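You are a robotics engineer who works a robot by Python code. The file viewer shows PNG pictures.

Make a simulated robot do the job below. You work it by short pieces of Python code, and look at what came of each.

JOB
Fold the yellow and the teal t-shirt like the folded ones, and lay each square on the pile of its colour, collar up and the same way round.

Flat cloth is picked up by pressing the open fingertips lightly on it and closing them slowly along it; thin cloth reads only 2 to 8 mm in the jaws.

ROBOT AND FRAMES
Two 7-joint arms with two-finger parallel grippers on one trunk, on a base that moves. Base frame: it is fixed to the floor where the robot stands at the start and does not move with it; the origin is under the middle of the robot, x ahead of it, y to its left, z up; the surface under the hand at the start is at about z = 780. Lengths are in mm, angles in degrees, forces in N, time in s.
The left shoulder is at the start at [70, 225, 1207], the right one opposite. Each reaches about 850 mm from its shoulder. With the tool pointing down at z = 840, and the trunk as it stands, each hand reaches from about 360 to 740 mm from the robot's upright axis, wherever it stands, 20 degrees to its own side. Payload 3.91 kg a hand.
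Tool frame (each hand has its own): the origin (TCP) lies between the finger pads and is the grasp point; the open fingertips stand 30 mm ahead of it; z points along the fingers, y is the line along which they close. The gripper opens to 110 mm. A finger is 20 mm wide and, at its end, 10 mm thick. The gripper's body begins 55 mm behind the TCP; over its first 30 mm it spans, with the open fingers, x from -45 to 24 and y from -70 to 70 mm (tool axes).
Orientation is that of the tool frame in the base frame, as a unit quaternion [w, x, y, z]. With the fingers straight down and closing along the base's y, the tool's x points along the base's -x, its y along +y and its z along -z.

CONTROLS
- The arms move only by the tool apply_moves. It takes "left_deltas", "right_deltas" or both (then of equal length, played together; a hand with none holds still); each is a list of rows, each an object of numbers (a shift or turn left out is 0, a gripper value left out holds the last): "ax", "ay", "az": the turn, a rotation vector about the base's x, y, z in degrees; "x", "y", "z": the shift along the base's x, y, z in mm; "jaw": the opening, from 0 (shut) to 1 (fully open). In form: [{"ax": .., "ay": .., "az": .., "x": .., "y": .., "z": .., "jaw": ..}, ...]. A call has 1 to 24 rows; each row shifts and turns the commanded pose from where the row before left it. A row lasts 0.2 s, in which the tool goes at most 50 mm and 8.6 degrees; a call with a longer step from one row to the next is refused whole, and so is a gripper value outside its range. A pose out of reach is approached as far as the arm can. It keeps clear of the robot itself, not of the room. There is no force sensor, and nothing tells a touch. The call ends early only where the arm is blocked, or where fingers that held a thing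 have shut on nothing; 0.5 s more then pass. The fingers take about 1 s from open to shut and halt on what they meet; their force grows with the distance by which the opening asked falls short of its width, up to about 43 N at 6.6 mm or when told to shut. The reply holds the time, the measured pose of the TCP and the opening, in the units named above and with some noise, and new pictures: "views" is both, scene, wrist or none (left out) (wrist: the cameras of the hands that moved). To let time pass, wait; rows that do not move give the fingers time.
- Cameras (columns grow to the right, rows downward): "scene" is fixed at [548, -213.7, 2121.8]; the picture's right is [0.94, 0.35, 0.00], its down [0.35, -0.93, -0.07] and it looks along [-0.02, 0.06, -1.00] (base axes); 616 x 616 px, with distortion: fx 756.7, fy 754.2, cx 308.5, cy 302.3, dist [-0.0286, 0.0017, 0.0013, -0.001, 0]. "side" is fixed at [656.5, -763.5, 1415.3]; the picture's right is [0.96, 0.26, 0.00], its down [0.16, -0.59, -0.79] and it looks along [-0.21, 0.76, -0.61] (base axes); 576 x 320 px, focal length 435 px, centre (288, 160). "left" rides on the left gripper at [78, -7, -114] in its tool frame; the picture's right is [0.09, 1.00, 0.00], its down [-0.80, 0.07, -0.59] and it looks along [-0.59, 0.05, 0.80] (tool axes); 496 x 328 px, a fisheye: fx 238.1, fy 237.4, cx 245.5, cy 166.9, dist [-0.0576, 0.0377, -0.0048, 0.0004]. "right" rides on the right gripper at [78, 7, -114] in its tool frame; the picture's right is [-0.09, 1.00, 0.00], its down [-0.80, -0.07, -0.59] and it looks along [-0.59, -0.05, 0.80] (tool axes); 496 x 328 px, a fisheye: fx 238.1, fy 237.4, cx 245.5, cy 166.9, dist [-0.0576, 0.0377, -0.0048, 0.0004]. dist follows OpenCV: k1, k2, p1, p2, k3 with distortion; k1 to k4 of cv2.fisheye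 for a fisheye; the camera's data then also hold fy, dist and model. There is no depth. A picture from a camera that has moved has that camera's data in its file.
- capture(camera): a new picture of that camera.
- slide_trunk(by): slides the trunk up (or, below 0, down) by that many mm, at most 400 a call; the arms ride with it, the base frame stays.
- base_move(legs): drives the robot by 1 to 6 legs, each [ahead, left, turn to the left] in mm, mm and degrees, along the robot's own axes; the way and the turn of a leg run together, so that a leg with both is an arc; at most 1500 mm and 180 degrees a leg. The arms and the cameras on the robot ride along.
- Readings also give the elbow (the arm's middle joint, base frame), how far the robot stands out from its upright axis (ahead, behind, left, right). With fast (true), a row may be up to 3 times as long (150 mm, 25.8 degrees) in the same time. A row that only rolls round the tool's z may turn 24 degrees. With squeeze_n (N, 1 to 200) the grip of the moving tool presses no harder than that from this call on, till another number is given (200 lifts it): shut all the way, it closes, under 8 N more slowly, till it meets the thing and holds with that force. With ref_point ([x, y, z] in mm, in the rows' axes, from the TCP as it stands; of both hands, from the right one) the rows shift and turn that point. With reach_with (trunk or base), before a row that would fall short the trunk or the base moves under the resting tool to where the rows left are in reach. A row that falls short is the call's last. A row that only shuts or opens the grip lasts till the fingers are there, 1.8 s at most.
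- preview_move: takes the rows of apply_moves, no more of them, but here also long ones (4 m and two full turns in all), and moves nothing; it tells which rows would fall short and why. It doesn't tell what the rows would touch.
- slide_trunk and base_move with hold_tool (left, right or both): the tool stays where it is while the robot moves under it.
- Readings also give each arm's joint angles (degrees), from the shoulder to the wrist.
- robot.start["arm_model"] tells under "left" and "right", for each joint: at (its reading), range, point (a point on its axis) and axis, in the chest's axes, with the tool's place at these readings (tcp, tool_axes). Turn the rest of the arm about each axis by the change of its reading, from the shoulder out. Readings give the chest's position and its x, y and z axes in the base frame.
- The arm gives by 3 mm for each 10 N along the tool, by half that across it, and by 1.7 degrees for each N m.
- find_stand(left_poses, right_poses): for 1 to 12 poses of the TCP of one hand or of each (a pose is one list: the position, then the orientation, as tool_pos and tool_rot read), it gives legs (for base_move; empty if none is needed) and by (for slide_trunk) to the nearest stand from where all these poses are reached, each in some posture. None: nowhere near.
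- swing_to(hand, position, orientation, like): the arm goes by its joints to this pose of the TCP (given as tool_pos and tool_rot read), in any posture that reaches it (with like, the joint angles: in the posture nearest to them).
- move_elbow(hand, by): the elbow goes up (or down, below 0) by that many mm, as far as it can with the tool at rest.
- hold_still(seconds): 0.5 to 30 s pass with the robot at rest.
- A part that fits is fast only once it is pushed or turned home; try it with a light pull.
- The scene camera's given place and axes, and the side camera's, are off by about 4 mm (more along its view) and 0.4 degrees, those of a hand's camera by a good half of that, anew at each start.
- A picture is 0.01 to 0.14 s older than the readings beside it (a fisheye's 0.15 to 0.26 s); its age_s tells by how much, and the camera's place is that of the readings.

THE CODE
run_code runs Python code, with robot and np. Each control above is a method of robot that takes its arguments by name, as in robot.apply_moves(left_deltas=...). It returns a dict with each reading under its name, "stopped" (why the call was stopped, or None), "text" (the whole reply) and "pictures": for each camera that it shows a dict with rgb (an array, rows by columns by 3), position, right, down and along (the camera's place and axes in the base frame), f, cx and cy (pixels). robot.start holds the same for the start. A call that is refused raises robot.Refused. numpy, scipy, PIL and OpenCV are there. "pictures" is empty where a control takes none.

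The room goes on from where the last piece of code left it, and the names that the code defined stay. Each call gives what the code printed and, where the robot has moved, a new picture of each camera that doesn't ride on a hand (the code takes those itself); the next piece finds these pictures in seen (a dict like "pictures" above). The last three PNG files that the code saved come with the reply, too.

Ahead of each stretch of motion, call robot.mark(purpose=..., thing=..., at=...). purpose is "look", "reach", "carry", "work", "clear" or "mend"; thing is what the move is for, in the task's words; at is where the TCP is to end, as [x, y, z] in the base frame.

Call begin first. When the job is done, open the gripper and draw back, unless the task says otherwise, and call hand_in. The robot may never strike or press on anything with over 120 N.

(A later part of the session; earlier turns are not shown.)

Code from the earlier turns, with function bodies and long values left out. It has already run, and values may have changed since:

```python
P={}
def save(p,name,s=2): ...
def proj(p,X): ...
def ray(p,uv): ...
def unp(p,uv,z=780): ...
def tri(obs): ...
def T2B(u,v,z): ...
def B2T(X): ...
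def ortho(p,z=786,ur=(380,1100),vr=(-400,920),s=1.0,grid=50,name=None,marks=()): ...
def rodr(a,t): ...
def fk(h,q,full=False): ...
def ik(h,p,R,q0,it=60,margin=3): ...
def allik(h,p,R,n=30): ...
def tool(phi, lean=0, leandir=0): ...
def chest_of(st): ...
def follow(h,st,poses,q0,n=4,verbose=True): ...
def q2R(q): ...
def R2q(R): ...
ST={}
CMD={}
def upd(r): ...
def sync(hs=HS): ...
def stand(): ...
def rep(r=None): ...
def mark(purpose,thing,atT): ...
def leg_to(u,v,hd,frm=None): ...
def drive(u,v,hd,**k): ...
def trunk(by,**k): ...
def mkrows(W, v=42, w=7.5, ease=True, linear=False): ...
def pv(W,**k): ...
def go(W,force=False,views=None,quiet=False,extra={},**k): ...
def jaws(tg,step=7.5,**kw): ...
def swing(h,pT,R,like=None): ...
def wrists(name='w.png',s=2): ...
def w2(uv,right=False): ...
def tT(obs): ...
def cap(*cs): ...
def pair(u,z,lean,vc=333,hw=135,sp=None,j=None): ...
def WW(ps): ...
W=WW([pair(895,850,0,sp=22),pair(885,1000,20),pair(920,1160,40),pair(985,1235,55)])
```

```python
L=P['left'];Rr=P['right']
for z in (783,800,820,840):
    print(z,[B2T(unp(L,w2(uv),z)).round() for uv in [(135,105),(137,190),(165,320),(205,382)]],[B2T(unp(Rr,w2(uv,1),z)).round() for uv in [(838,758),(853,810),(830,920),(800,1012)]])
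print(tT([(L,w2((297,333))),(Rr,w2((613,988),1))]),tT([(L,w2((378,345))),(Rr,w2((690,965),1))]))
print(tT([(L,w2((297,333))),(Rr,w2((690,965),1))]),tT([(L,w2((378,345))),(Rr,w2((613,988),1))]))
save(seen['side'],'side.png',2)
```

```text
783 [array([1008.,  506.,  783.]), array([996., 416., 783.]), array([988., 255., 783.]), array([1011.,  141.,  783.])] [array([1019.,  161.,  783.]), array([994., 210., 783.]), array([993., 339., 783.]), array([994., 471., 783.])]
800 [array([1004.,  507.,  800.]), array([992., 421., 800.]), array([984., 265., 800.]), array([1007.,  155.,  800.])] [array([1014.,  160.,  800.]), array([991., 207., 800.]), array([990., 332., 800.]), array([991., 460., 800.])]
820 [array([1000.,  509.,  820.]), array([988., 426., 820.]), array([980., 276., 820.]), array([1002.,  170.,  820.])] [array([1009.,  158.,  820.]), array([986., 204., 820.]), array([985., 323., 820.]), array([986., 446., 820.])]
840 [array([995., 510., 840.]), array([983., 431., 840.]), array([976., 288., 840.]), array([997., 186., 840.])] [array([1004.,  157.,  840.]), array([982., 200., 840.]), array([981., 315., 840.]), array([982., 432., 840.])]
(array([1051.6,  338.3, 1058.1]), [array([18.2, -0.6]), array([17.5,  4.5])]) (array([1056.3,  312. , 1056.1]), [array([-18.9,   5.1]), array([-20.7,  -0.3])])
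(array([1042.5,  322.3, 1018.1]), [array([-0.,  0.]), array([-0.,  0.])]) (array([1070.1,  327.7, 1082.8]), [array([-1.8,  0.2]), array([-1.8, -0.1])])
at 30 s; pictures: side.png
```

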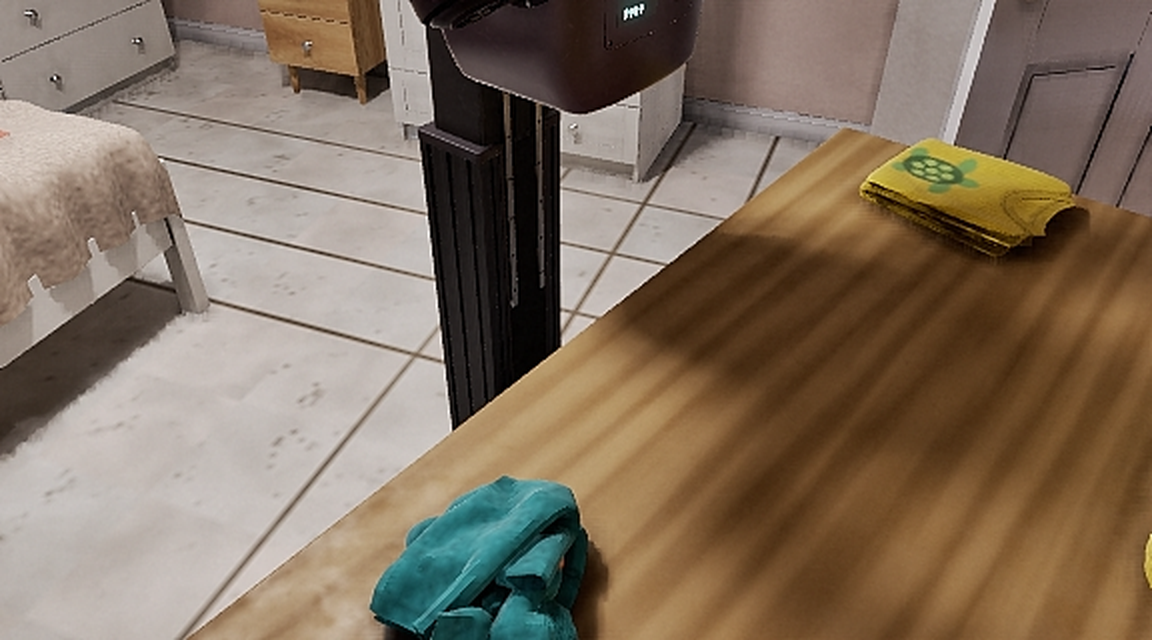

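```python
for z in (1180,1140,1100,1060):
    print(z,[B2T(unp(L,w2(uv),z)).round() for uv in [(225,222),(210,170),(265,103),(400,110),(500,160)]],[B2T(unp(Rr,w2(uv,1),z)).round() for uv in [(775,820),(760,730),(700,693),(560,770),(475,810)]])
print(B2T(L['position']))
W=WW([pair(945,1245,50),pair(860,1170,42),pair(700,1005,32),pair(570,870,25),pair(520,822,25)])
print(pv(W))
W=WW([pair(945,1245,50),pair(860,1170,42),pair(700,1005,35),pair(610,905,35),pair(570,850,35)])
print(pv(W))
```

```text
1180 [array([ 934.,  501., 1180.]), array([ 931.,  516., 1180.]), array([ 949.,  530., 1180.]), array([1001.,  520., 1180.]), array([1066.,  489., 1180.])] [array([ 930.,  150., 1180.]), array([ 936.,  127., 1180.]), array([ 955.,  120., 1180.]), array([1012.,  151., 1180.]), array([1072.,  177., 1180.])]
1140 [array([ 950.,  484., 1140.]), array([ 947.,  505., 1140.]), array([ 971.,  524., 1140.]), array([1041.,  510., 1140.]), array([1128.,  469., 1140.])] [array([ 946.,  160., 1140.]), array([ 954.,  130., 1140.]), array([ 979.,  119., 1140.]), array([1056.,  161., 1140.]), array([1137.,  196., 1140.])]
1100 [array([ 966.,  468., 1100.]), array([ 963.,  494., 1100.]), array([ 993.,  518., 1100.]), array([1080.,  500., 1100.]), array([1190.,  448., 1100.])] [array([ 961.,  170., 1100.]), array([ 972.,  132., 1100.]), array([1003.,  119., 1100.]), array([1100.,  172., 1100.]), array([1202.,  215., 1100.])]
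1060 [array([ 983.,  452., 1060.]), array([ 978.,  484., 1060.]), array([1015.,  512., 1060.]), array([1120.,  491., 1060.]), array([1253.,  428., 1060.])] [array([ 977.,  180., 1060.]), array([ 990.,  134., 1060.]), array([1027.,  119., 1060.]), array([1144.,  182., 1060.]), array([1266.,  235., 1060.])]
[ 886.53733847  547.04328668 1294.8       ]
(17, 'every row is in reach')
(15, 'every row is in reach')
at 32 s; pictures: scene, side
```

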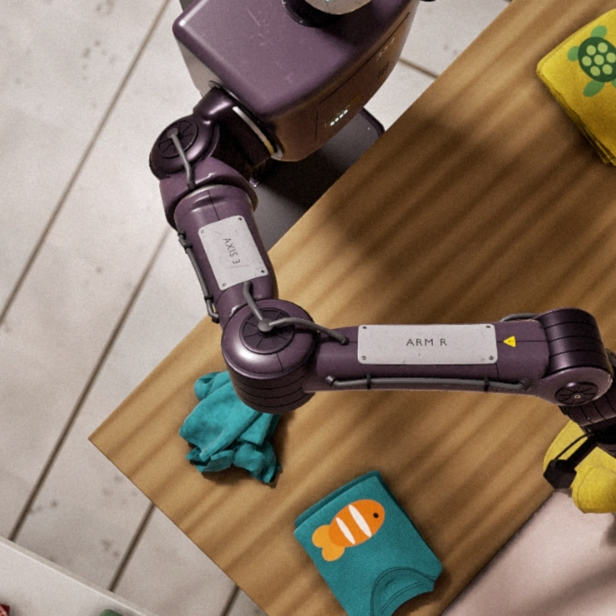

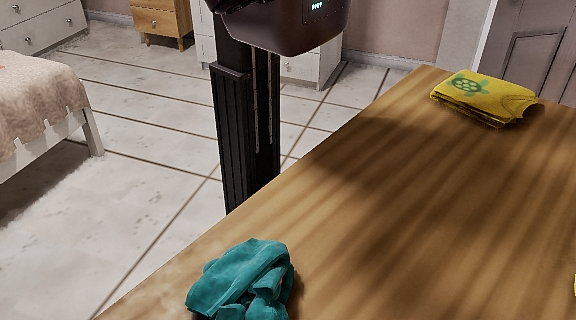

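```python
mark('work','yellow t-shirt',(520,198,822))
W=WW([pair(945,1245,48),pair(850,1175,35),pair(720,1055,18),pair(625,985,5)])
r=go(W,v=32); wrists(); save(P['side'] if cap('side') else P['side'],'side.png',3)
```

```text
16 rows
left at [622.7 468.5 985.8] err [-2.3  0.5  0.8] w 3.1 q [ 126   42 -118  134  -70   12   89]
right at [621.5 197.4 986.4] err [-3.5 -0.6  1.4] w 3.5 q [ 125   37 -117  133  -68   12   92]
stand (np.float64(259.0), np.float64(323.0), np.float64(-0.3), 0.2) t 35.3
at 36 s; pictures: scene, side, w.png, side.png
```

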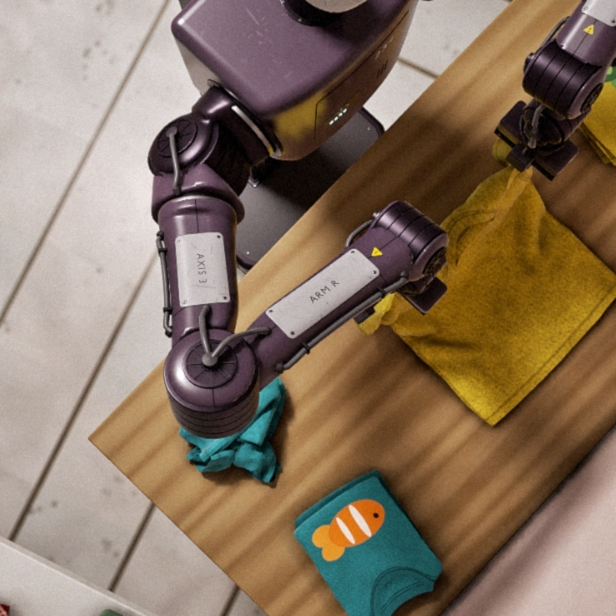

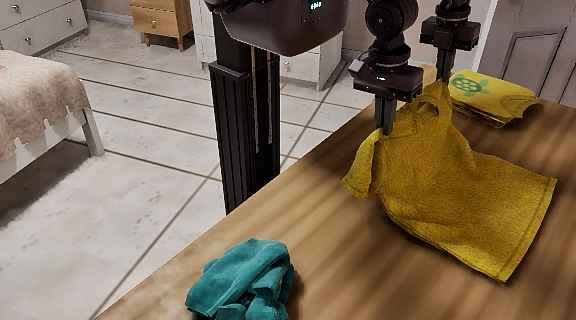

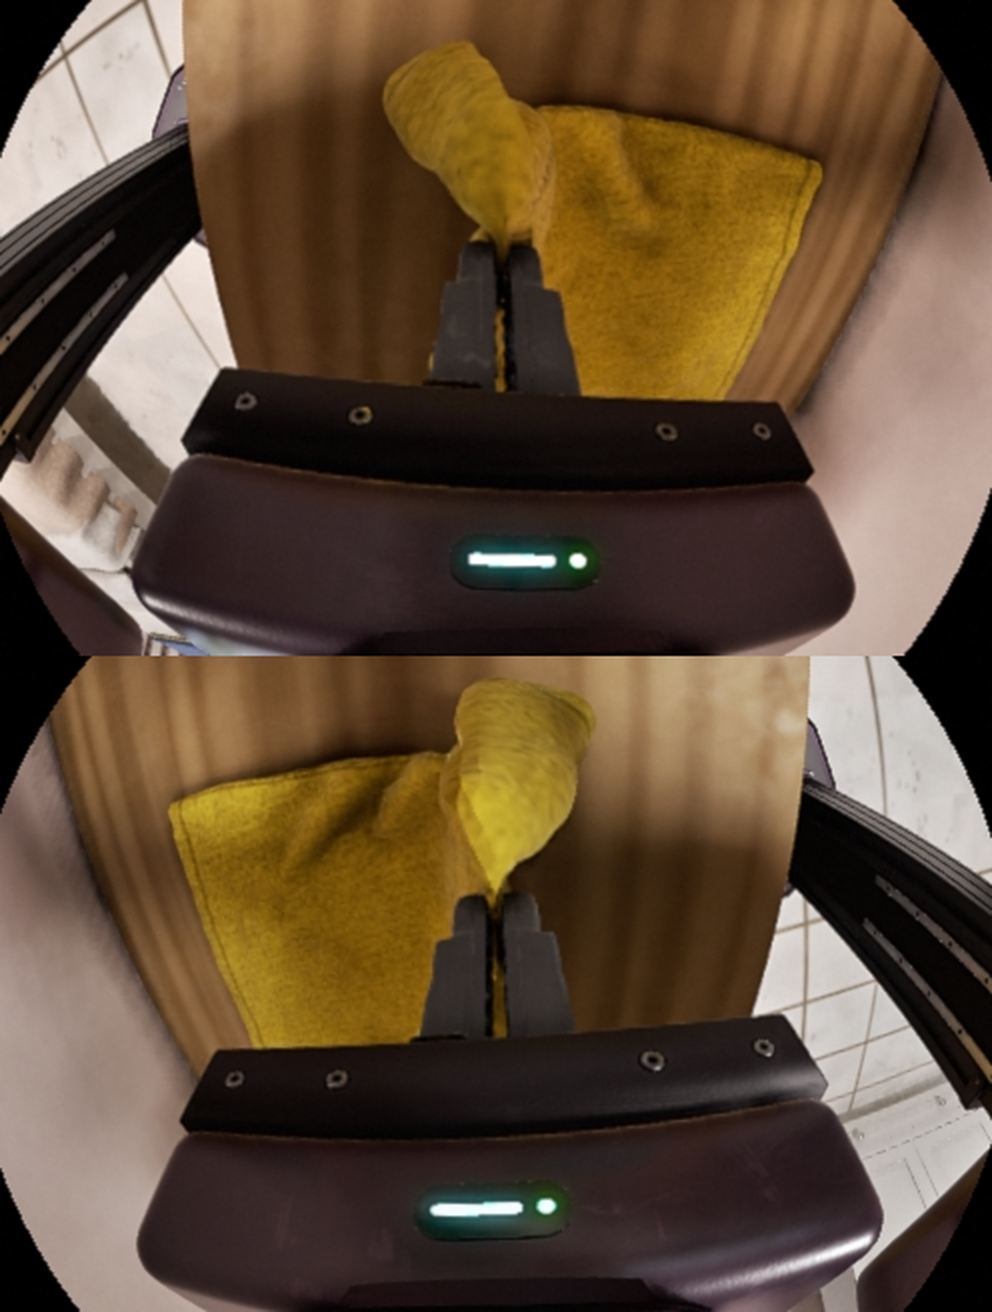

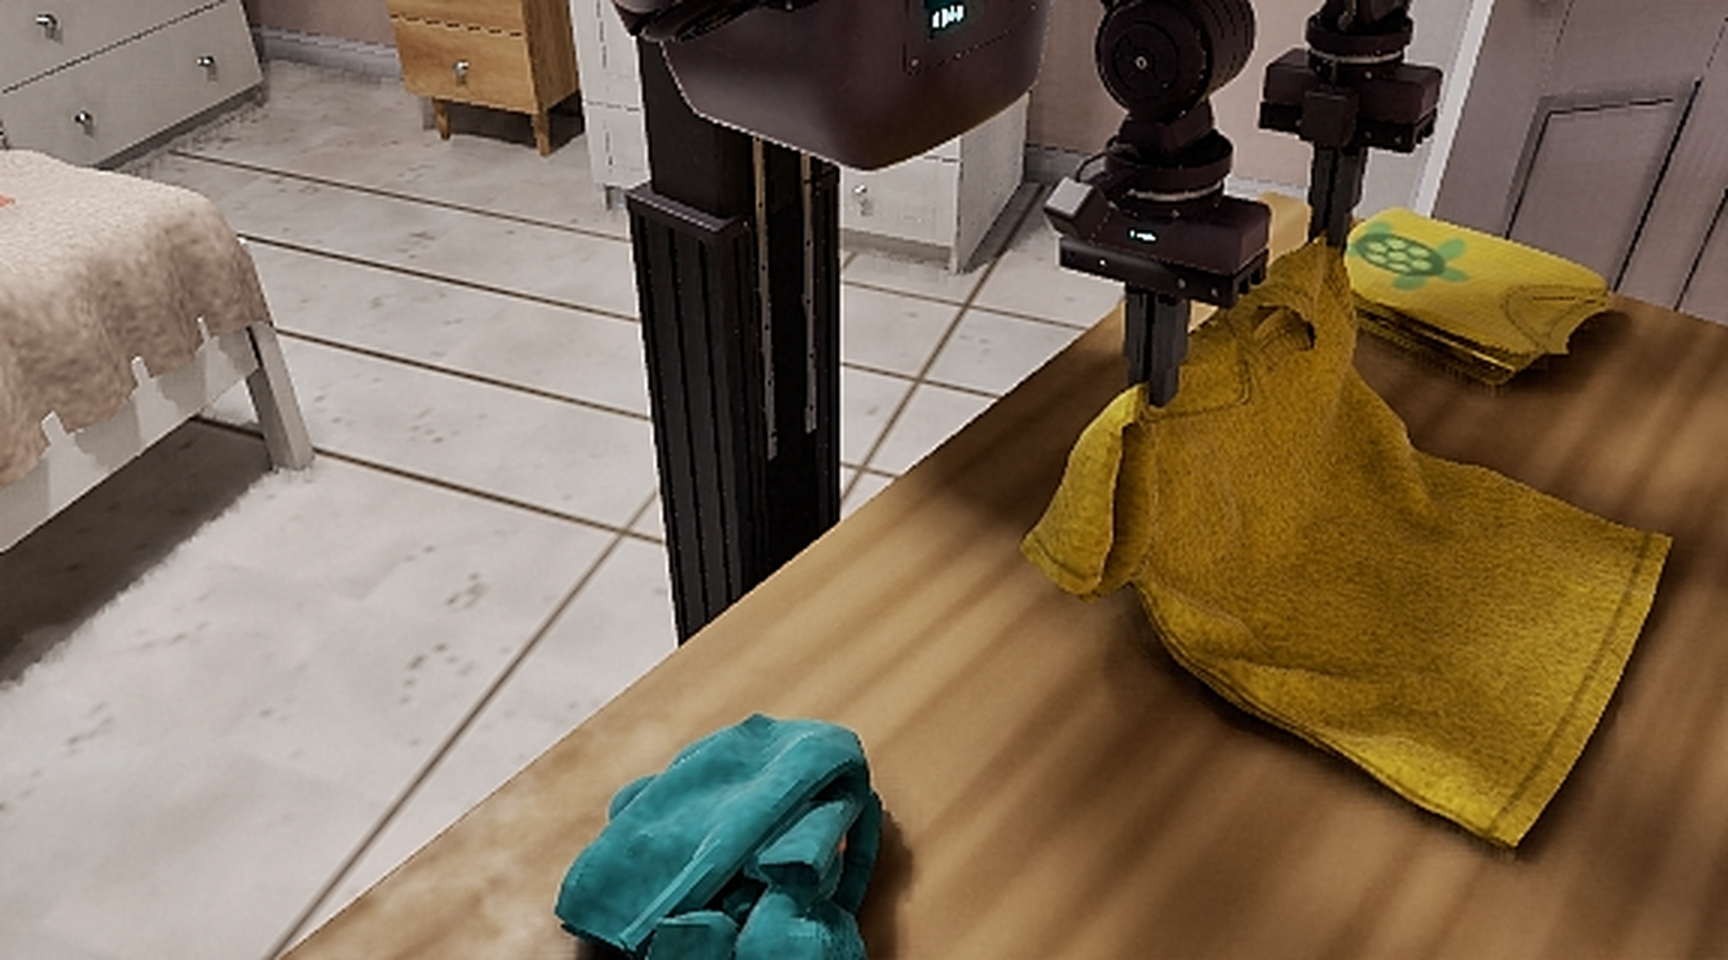

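```python
print(B2T(unp(seen['scene'],(493,426),783)))
W=WW([pair(605,935,8,hw=127),pair(580,880,15,hw=118)])
r=go(W,v=25); wrists(); cap('side'); save(P['side'],'side.png',3)
```

```text
[910.27252561 150.18670629 783.        ]
6 rows
left at [578.5 451.3 880.6] err [-1.5  0.3  0.6] w 3.1 q [ 109   31 -126  139  -64  -23  102]
right at [576.6 214.4 881.1] err [-3.4 -0.6  1.1] w 3.5 q [ 110   25 -126  138  -63  -21  106]
stand (np.float64(259.0), np.float64(323.0), np.float64(-0.3), -0.5) t 38.4
at 39 s; pictures: scene, side, w.png, side.png
```

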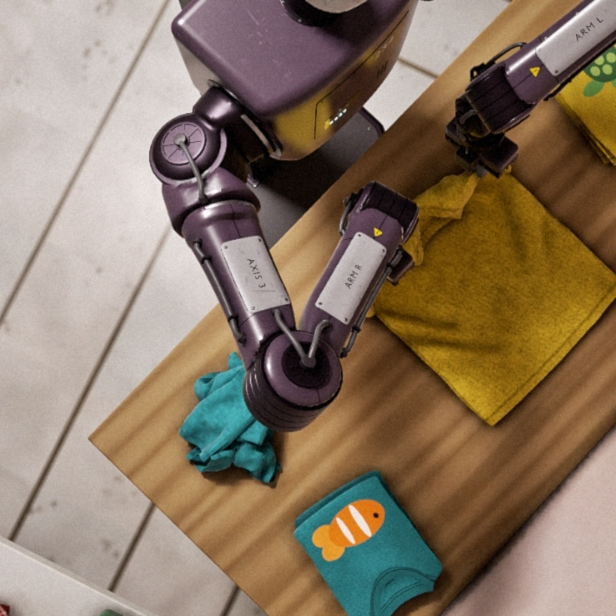

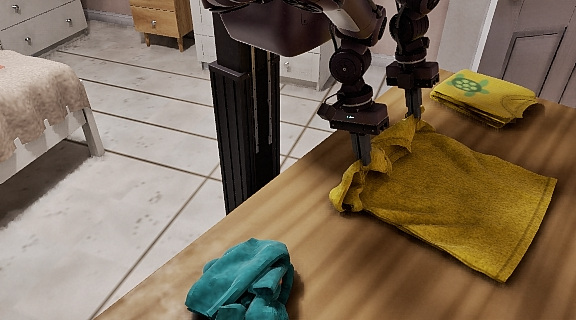

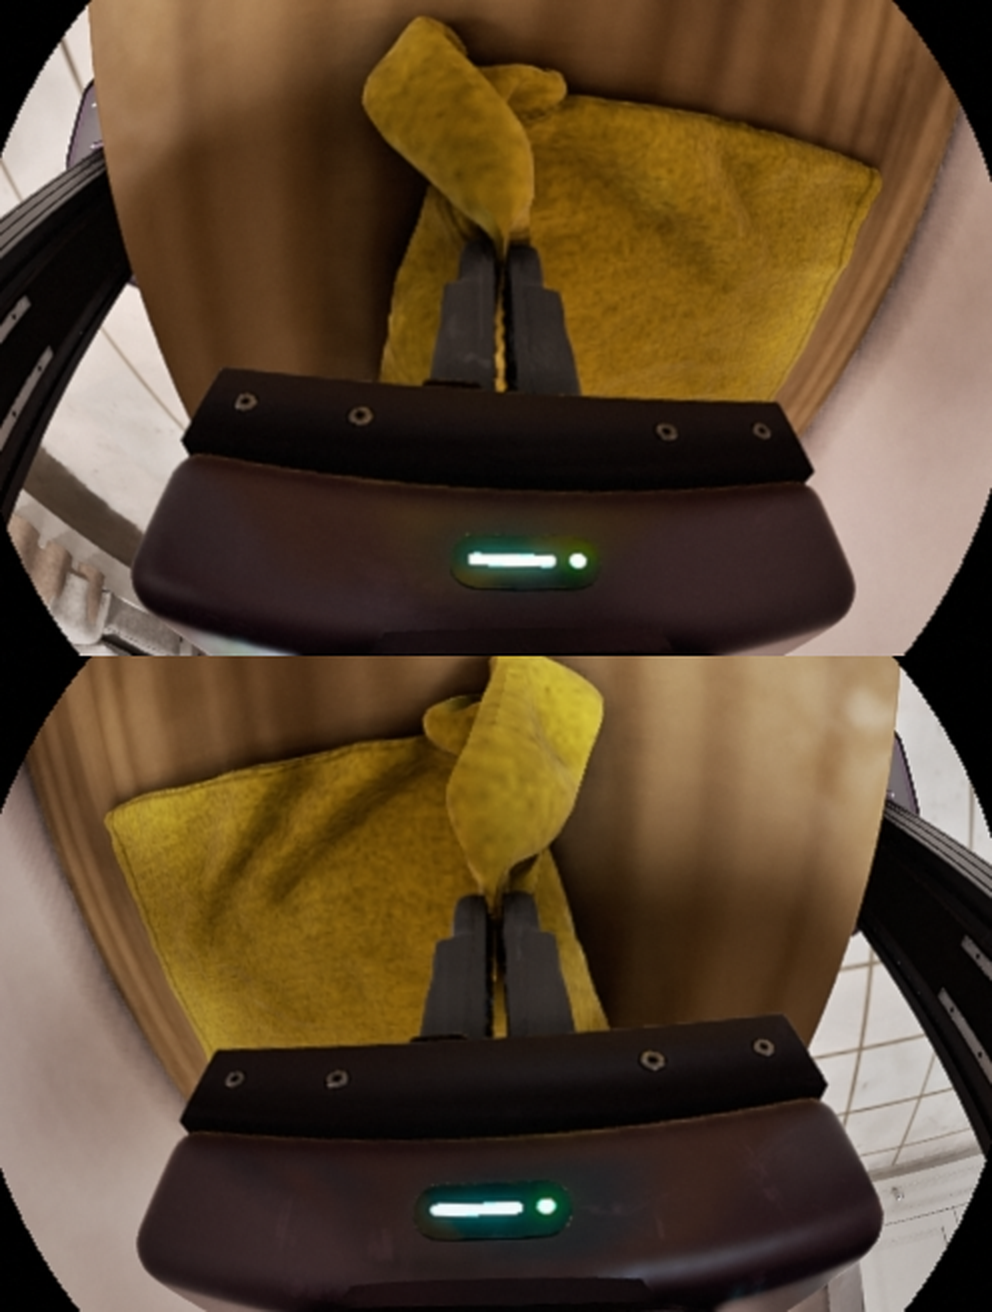

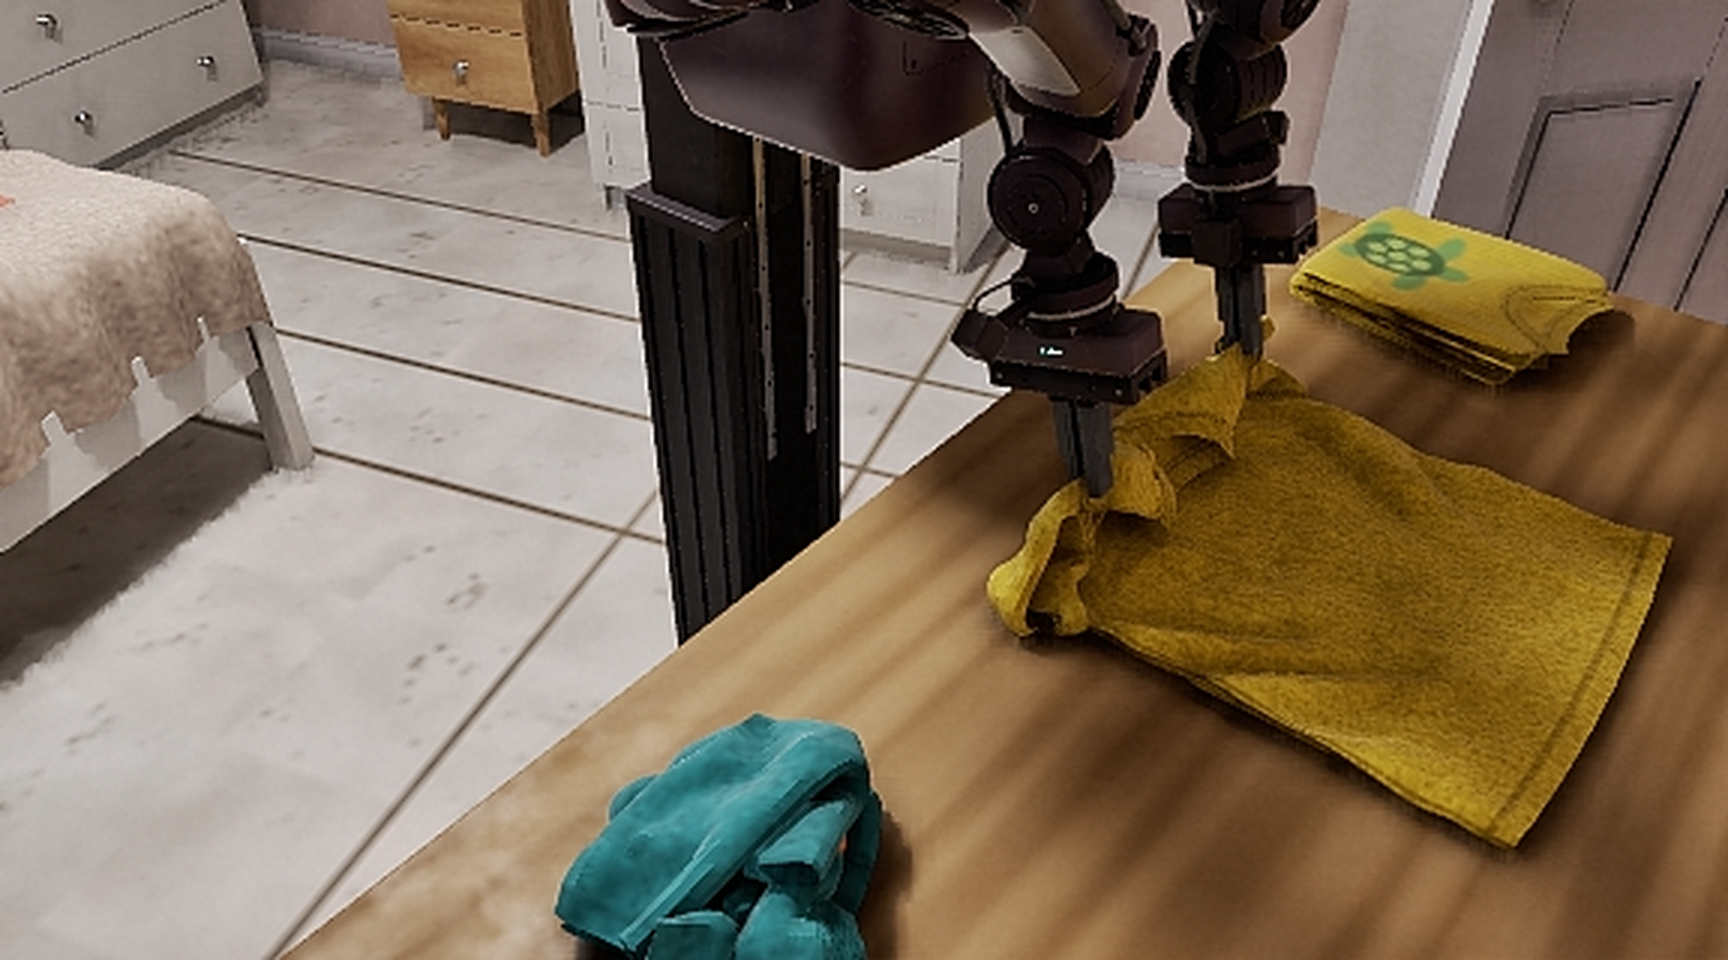

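```python
for ln in (30,25,20,15,10):
    W=WW([pair(535,848,min(ln,20),hw=126),pair(505-30*np.sin(np.radians(ln)),822,ln,hw=136)])
    n,t=pv(W,v=22); print(ln,n,t)
    if t=='every row is in reach': break
r=go(W,v=22); wrists(); cap('side'); save(P['side'],'side.png',3)
```

```text
30 6 left hand would fall short: row 5, 6 (row 5: the arm would meet the robot's body; short by 22.0 mm and 4.0 degrees; the last pose is in reach with the trunk moved by 50.0 mm; with reach_with the robot looks for a place from which the rows are in reach)
right hand would fall short: row 4, 5, 6 (row 4: the arm would meet the robot's body; short by 5.0 mm and 1.0 degrees; the last pose is in reach with the trunk moved by 50.0 mm; with reach_with the robot looks for a place from which the rows are in reach)
25 6 left hand would fall short: row 5, 6 (row 5: the arm would meet the robot's body; short by 16.0 mm and 2.0 degrees; the last pose is in reach with the trunk moved by 50.0 mm; with reach_with the robot looks for a place from which the rows are in reach)
right hand would fall short: row 5, 6 (row 5: the arm would meet the robot's body; short by 20.0 mm and 2.0 degrees; the last pose is in reach with the trunk moved by 50.0 mm; with reach_with the robot looks for a place from which the rows are in reach)
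20 6 left hand would fall short: row 6 (row 6: the arm would meet the robot's body; short by 10.0 mm and 0.0 degrees; the last pose is in reach with the trunk moved by 50.0 mm; with reach_with the robot looks for a place from which the rows are in reach)
right hand would fall short: row 5, 6 (row 5: the arm would meet the robot's body; short by 5.0 mm and 0.0 degrees; the last pose is in reach with the trunk moved by 50.0 mm; with reach_with the robot looks for a place from which the rows are in reach)
15 6 every row is in reach
6 rows
left at [495.2 469.5 822.9] err [-2.   0.5  0.9] w 3.1 q [  90   29 -130  143  -68  -46  110]
right at [493.8 196.3 823.4] err [-3.5 -0.7  1.4] w 3.5 q [  94   18 -133  142  -66  -42  118]
stand (np.float64(259.0), np.float64(323.0), np.float64(-0.3), -0.4) t 40.4
at 41 s; pictures: scene, side, w.png, side.png
```

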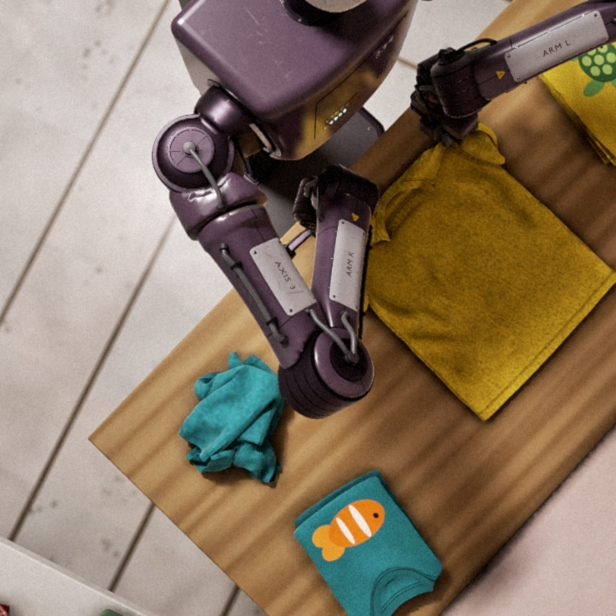

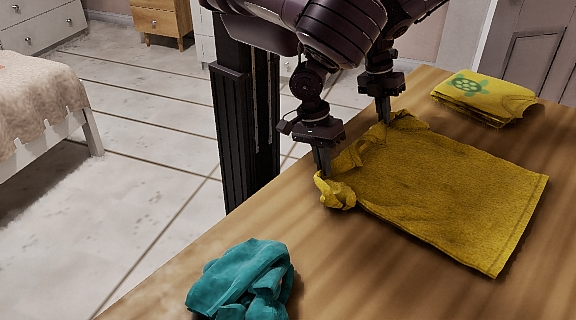

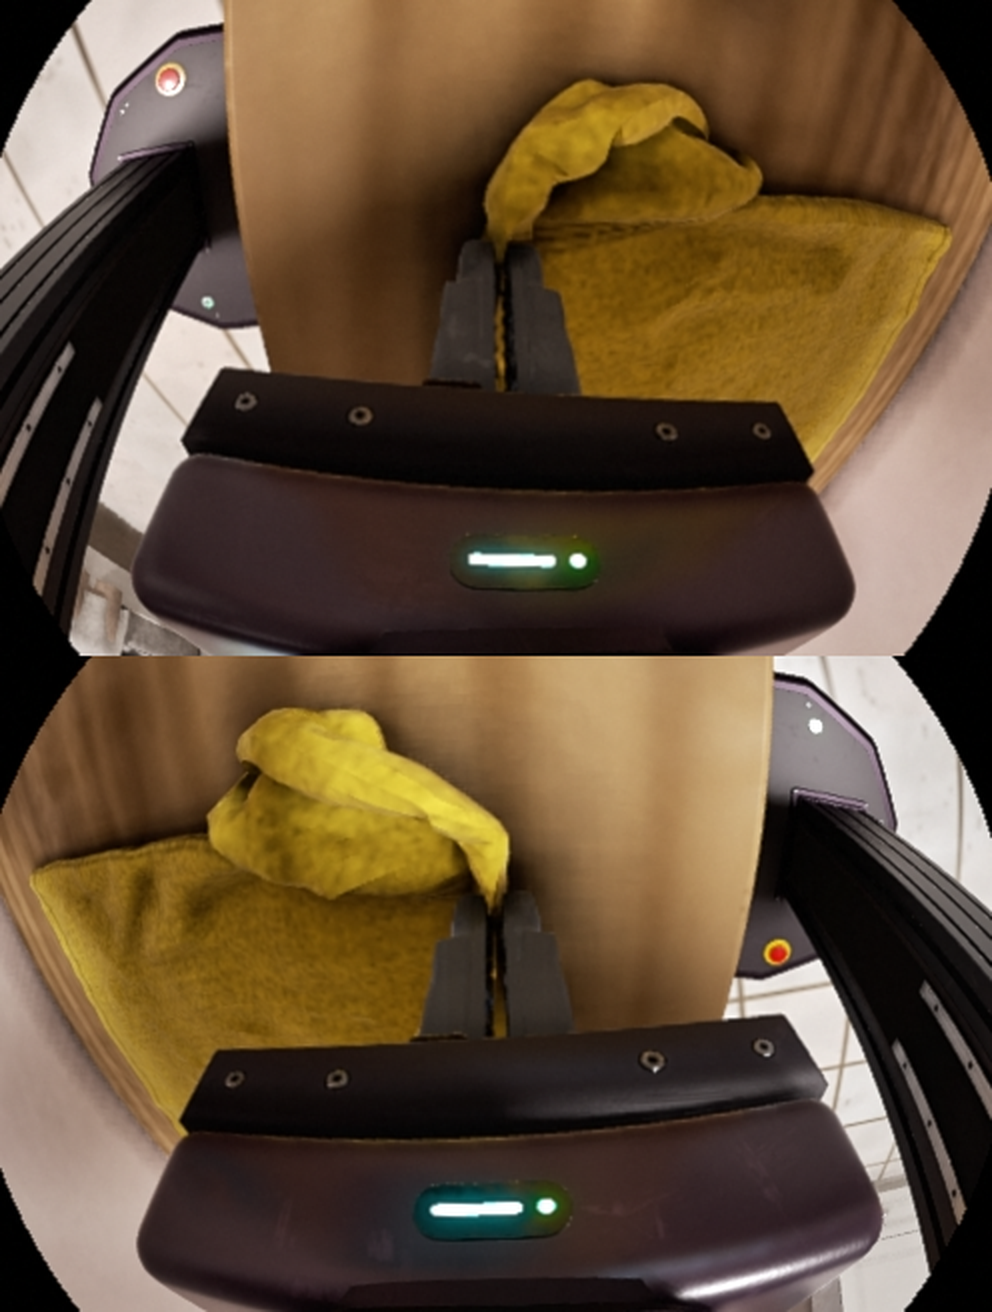

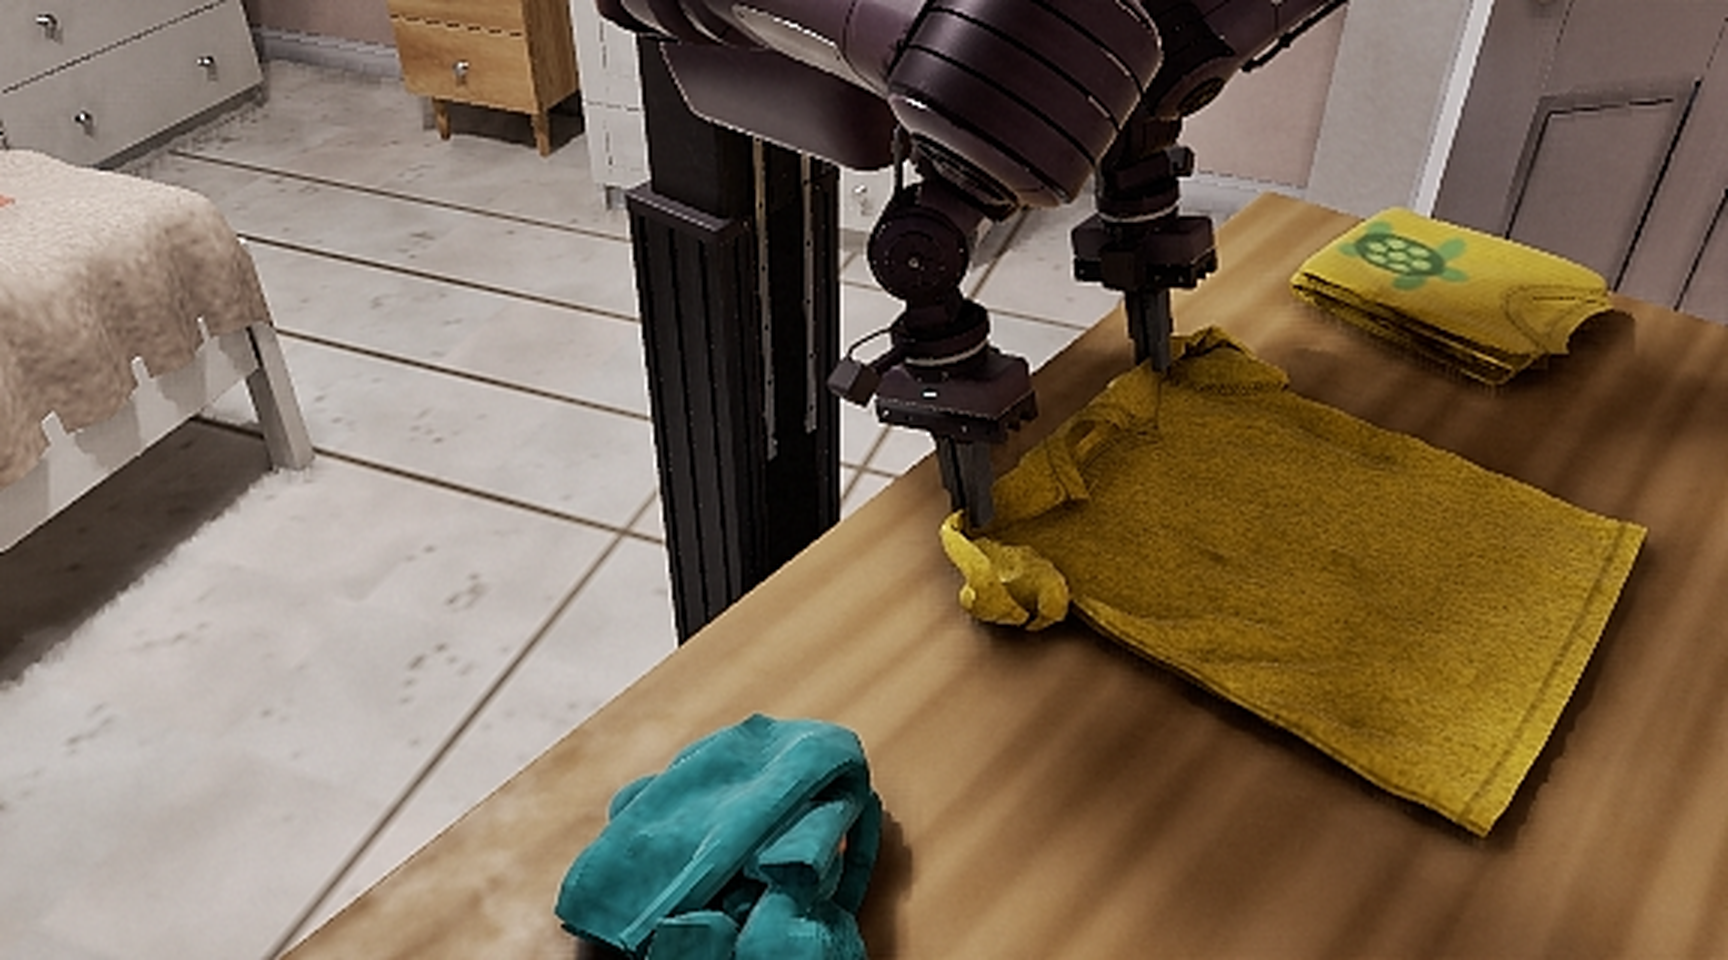

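```python
mark('clear','yellow t-shirt',(540,150,930))
W=WW([pair(495,820,15,hw=136,j=45,sp=1),pair(497,826,15,hw=136,j=55,sp=2),pair(505,880,10,hw=140,j=55),pair(545,935,0,hw=175,j=55)])
r=go(W,v=30); wrists(); cap('side','scene'); save(P['side'],'side.png',3)
ortho(P['scene'],786,ur=(380,960),vr=(0,680),s=2,name='o1.png');
```

```text
PREVIEW 12 left hand would fall short: row 8, 9, 10, 11 (row 8: joint 4, 5 at its end (1 is at the shoulder); short by 15.0 mm and 1.0 degrees; the last pose is in reach with the trunk moved by 50.0 mm; with reach_with the robot looks for a place from which the rows are in reach)
right hand would fall short: row 8, 9, 10 (row 8: joint 4, 5 at its end (1 is at the shoulder); short by 4.0 mm and 0.0 degrees; another posture of the arm reaches the last pose; with reach_with the robot looks for a place from which the rows are in reach)
Traceback (most recent call last):
  File "code18", line 4, in <module>
    r=go(W,v=30); wrists(); cap('side','scene'); save(P['side'],'side.png',3)
  File "code7", line 85, in go
    if not force: raise RuntimeError('not reachable')
                  ^^^^^^^^^^^^^^^^^^^^^^^^^^^^^^^^^^^
RuntimeError: not reachable
at 41 s; pictures: scene, side
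```

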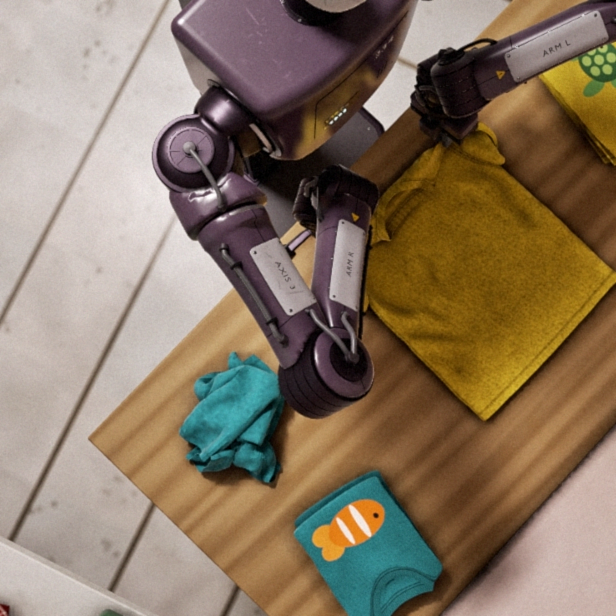

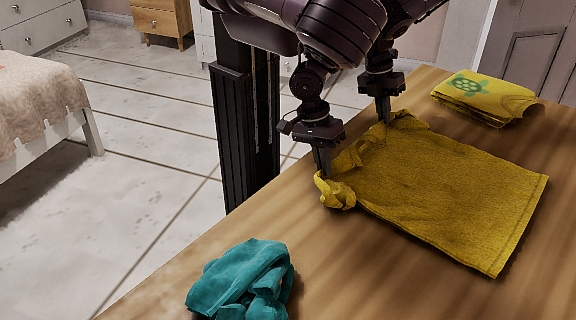

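```python
W=WW([pair(496,821,15,hw=136,j=45,sp=0.5),pair(498,826,13,hw=136,j=55,sp=2.5),pair(512,868,2,hw=138,j=55),pair(575,925,0,hw=175,j=55)])
r=go(W,v=30); wrists(); cap('side','scene'); save(P['side'],'side.png',3)
ortho(P['scene'],786,ur=(380,960),vr=(0,680),s=2,name='o1.png');
```

```text
11 rows
left at [572.9 508.2 926.4] err [-2.1  0.2  1.4] w 55.0 q [ 111   54 -116  139  -74    1   83]
right at [571.8 157.8 926.3] err [-3.2 -0.2  1.3] w 54.6 q [ 115   47 -121  138  -69    2   88]
stand (np.float64(259.0), np.float64(323.0), np.float64(-0.3), 0.4) t 44.0
at 44 s; pictures: scene, side, w.png, side.png, o1.png
```

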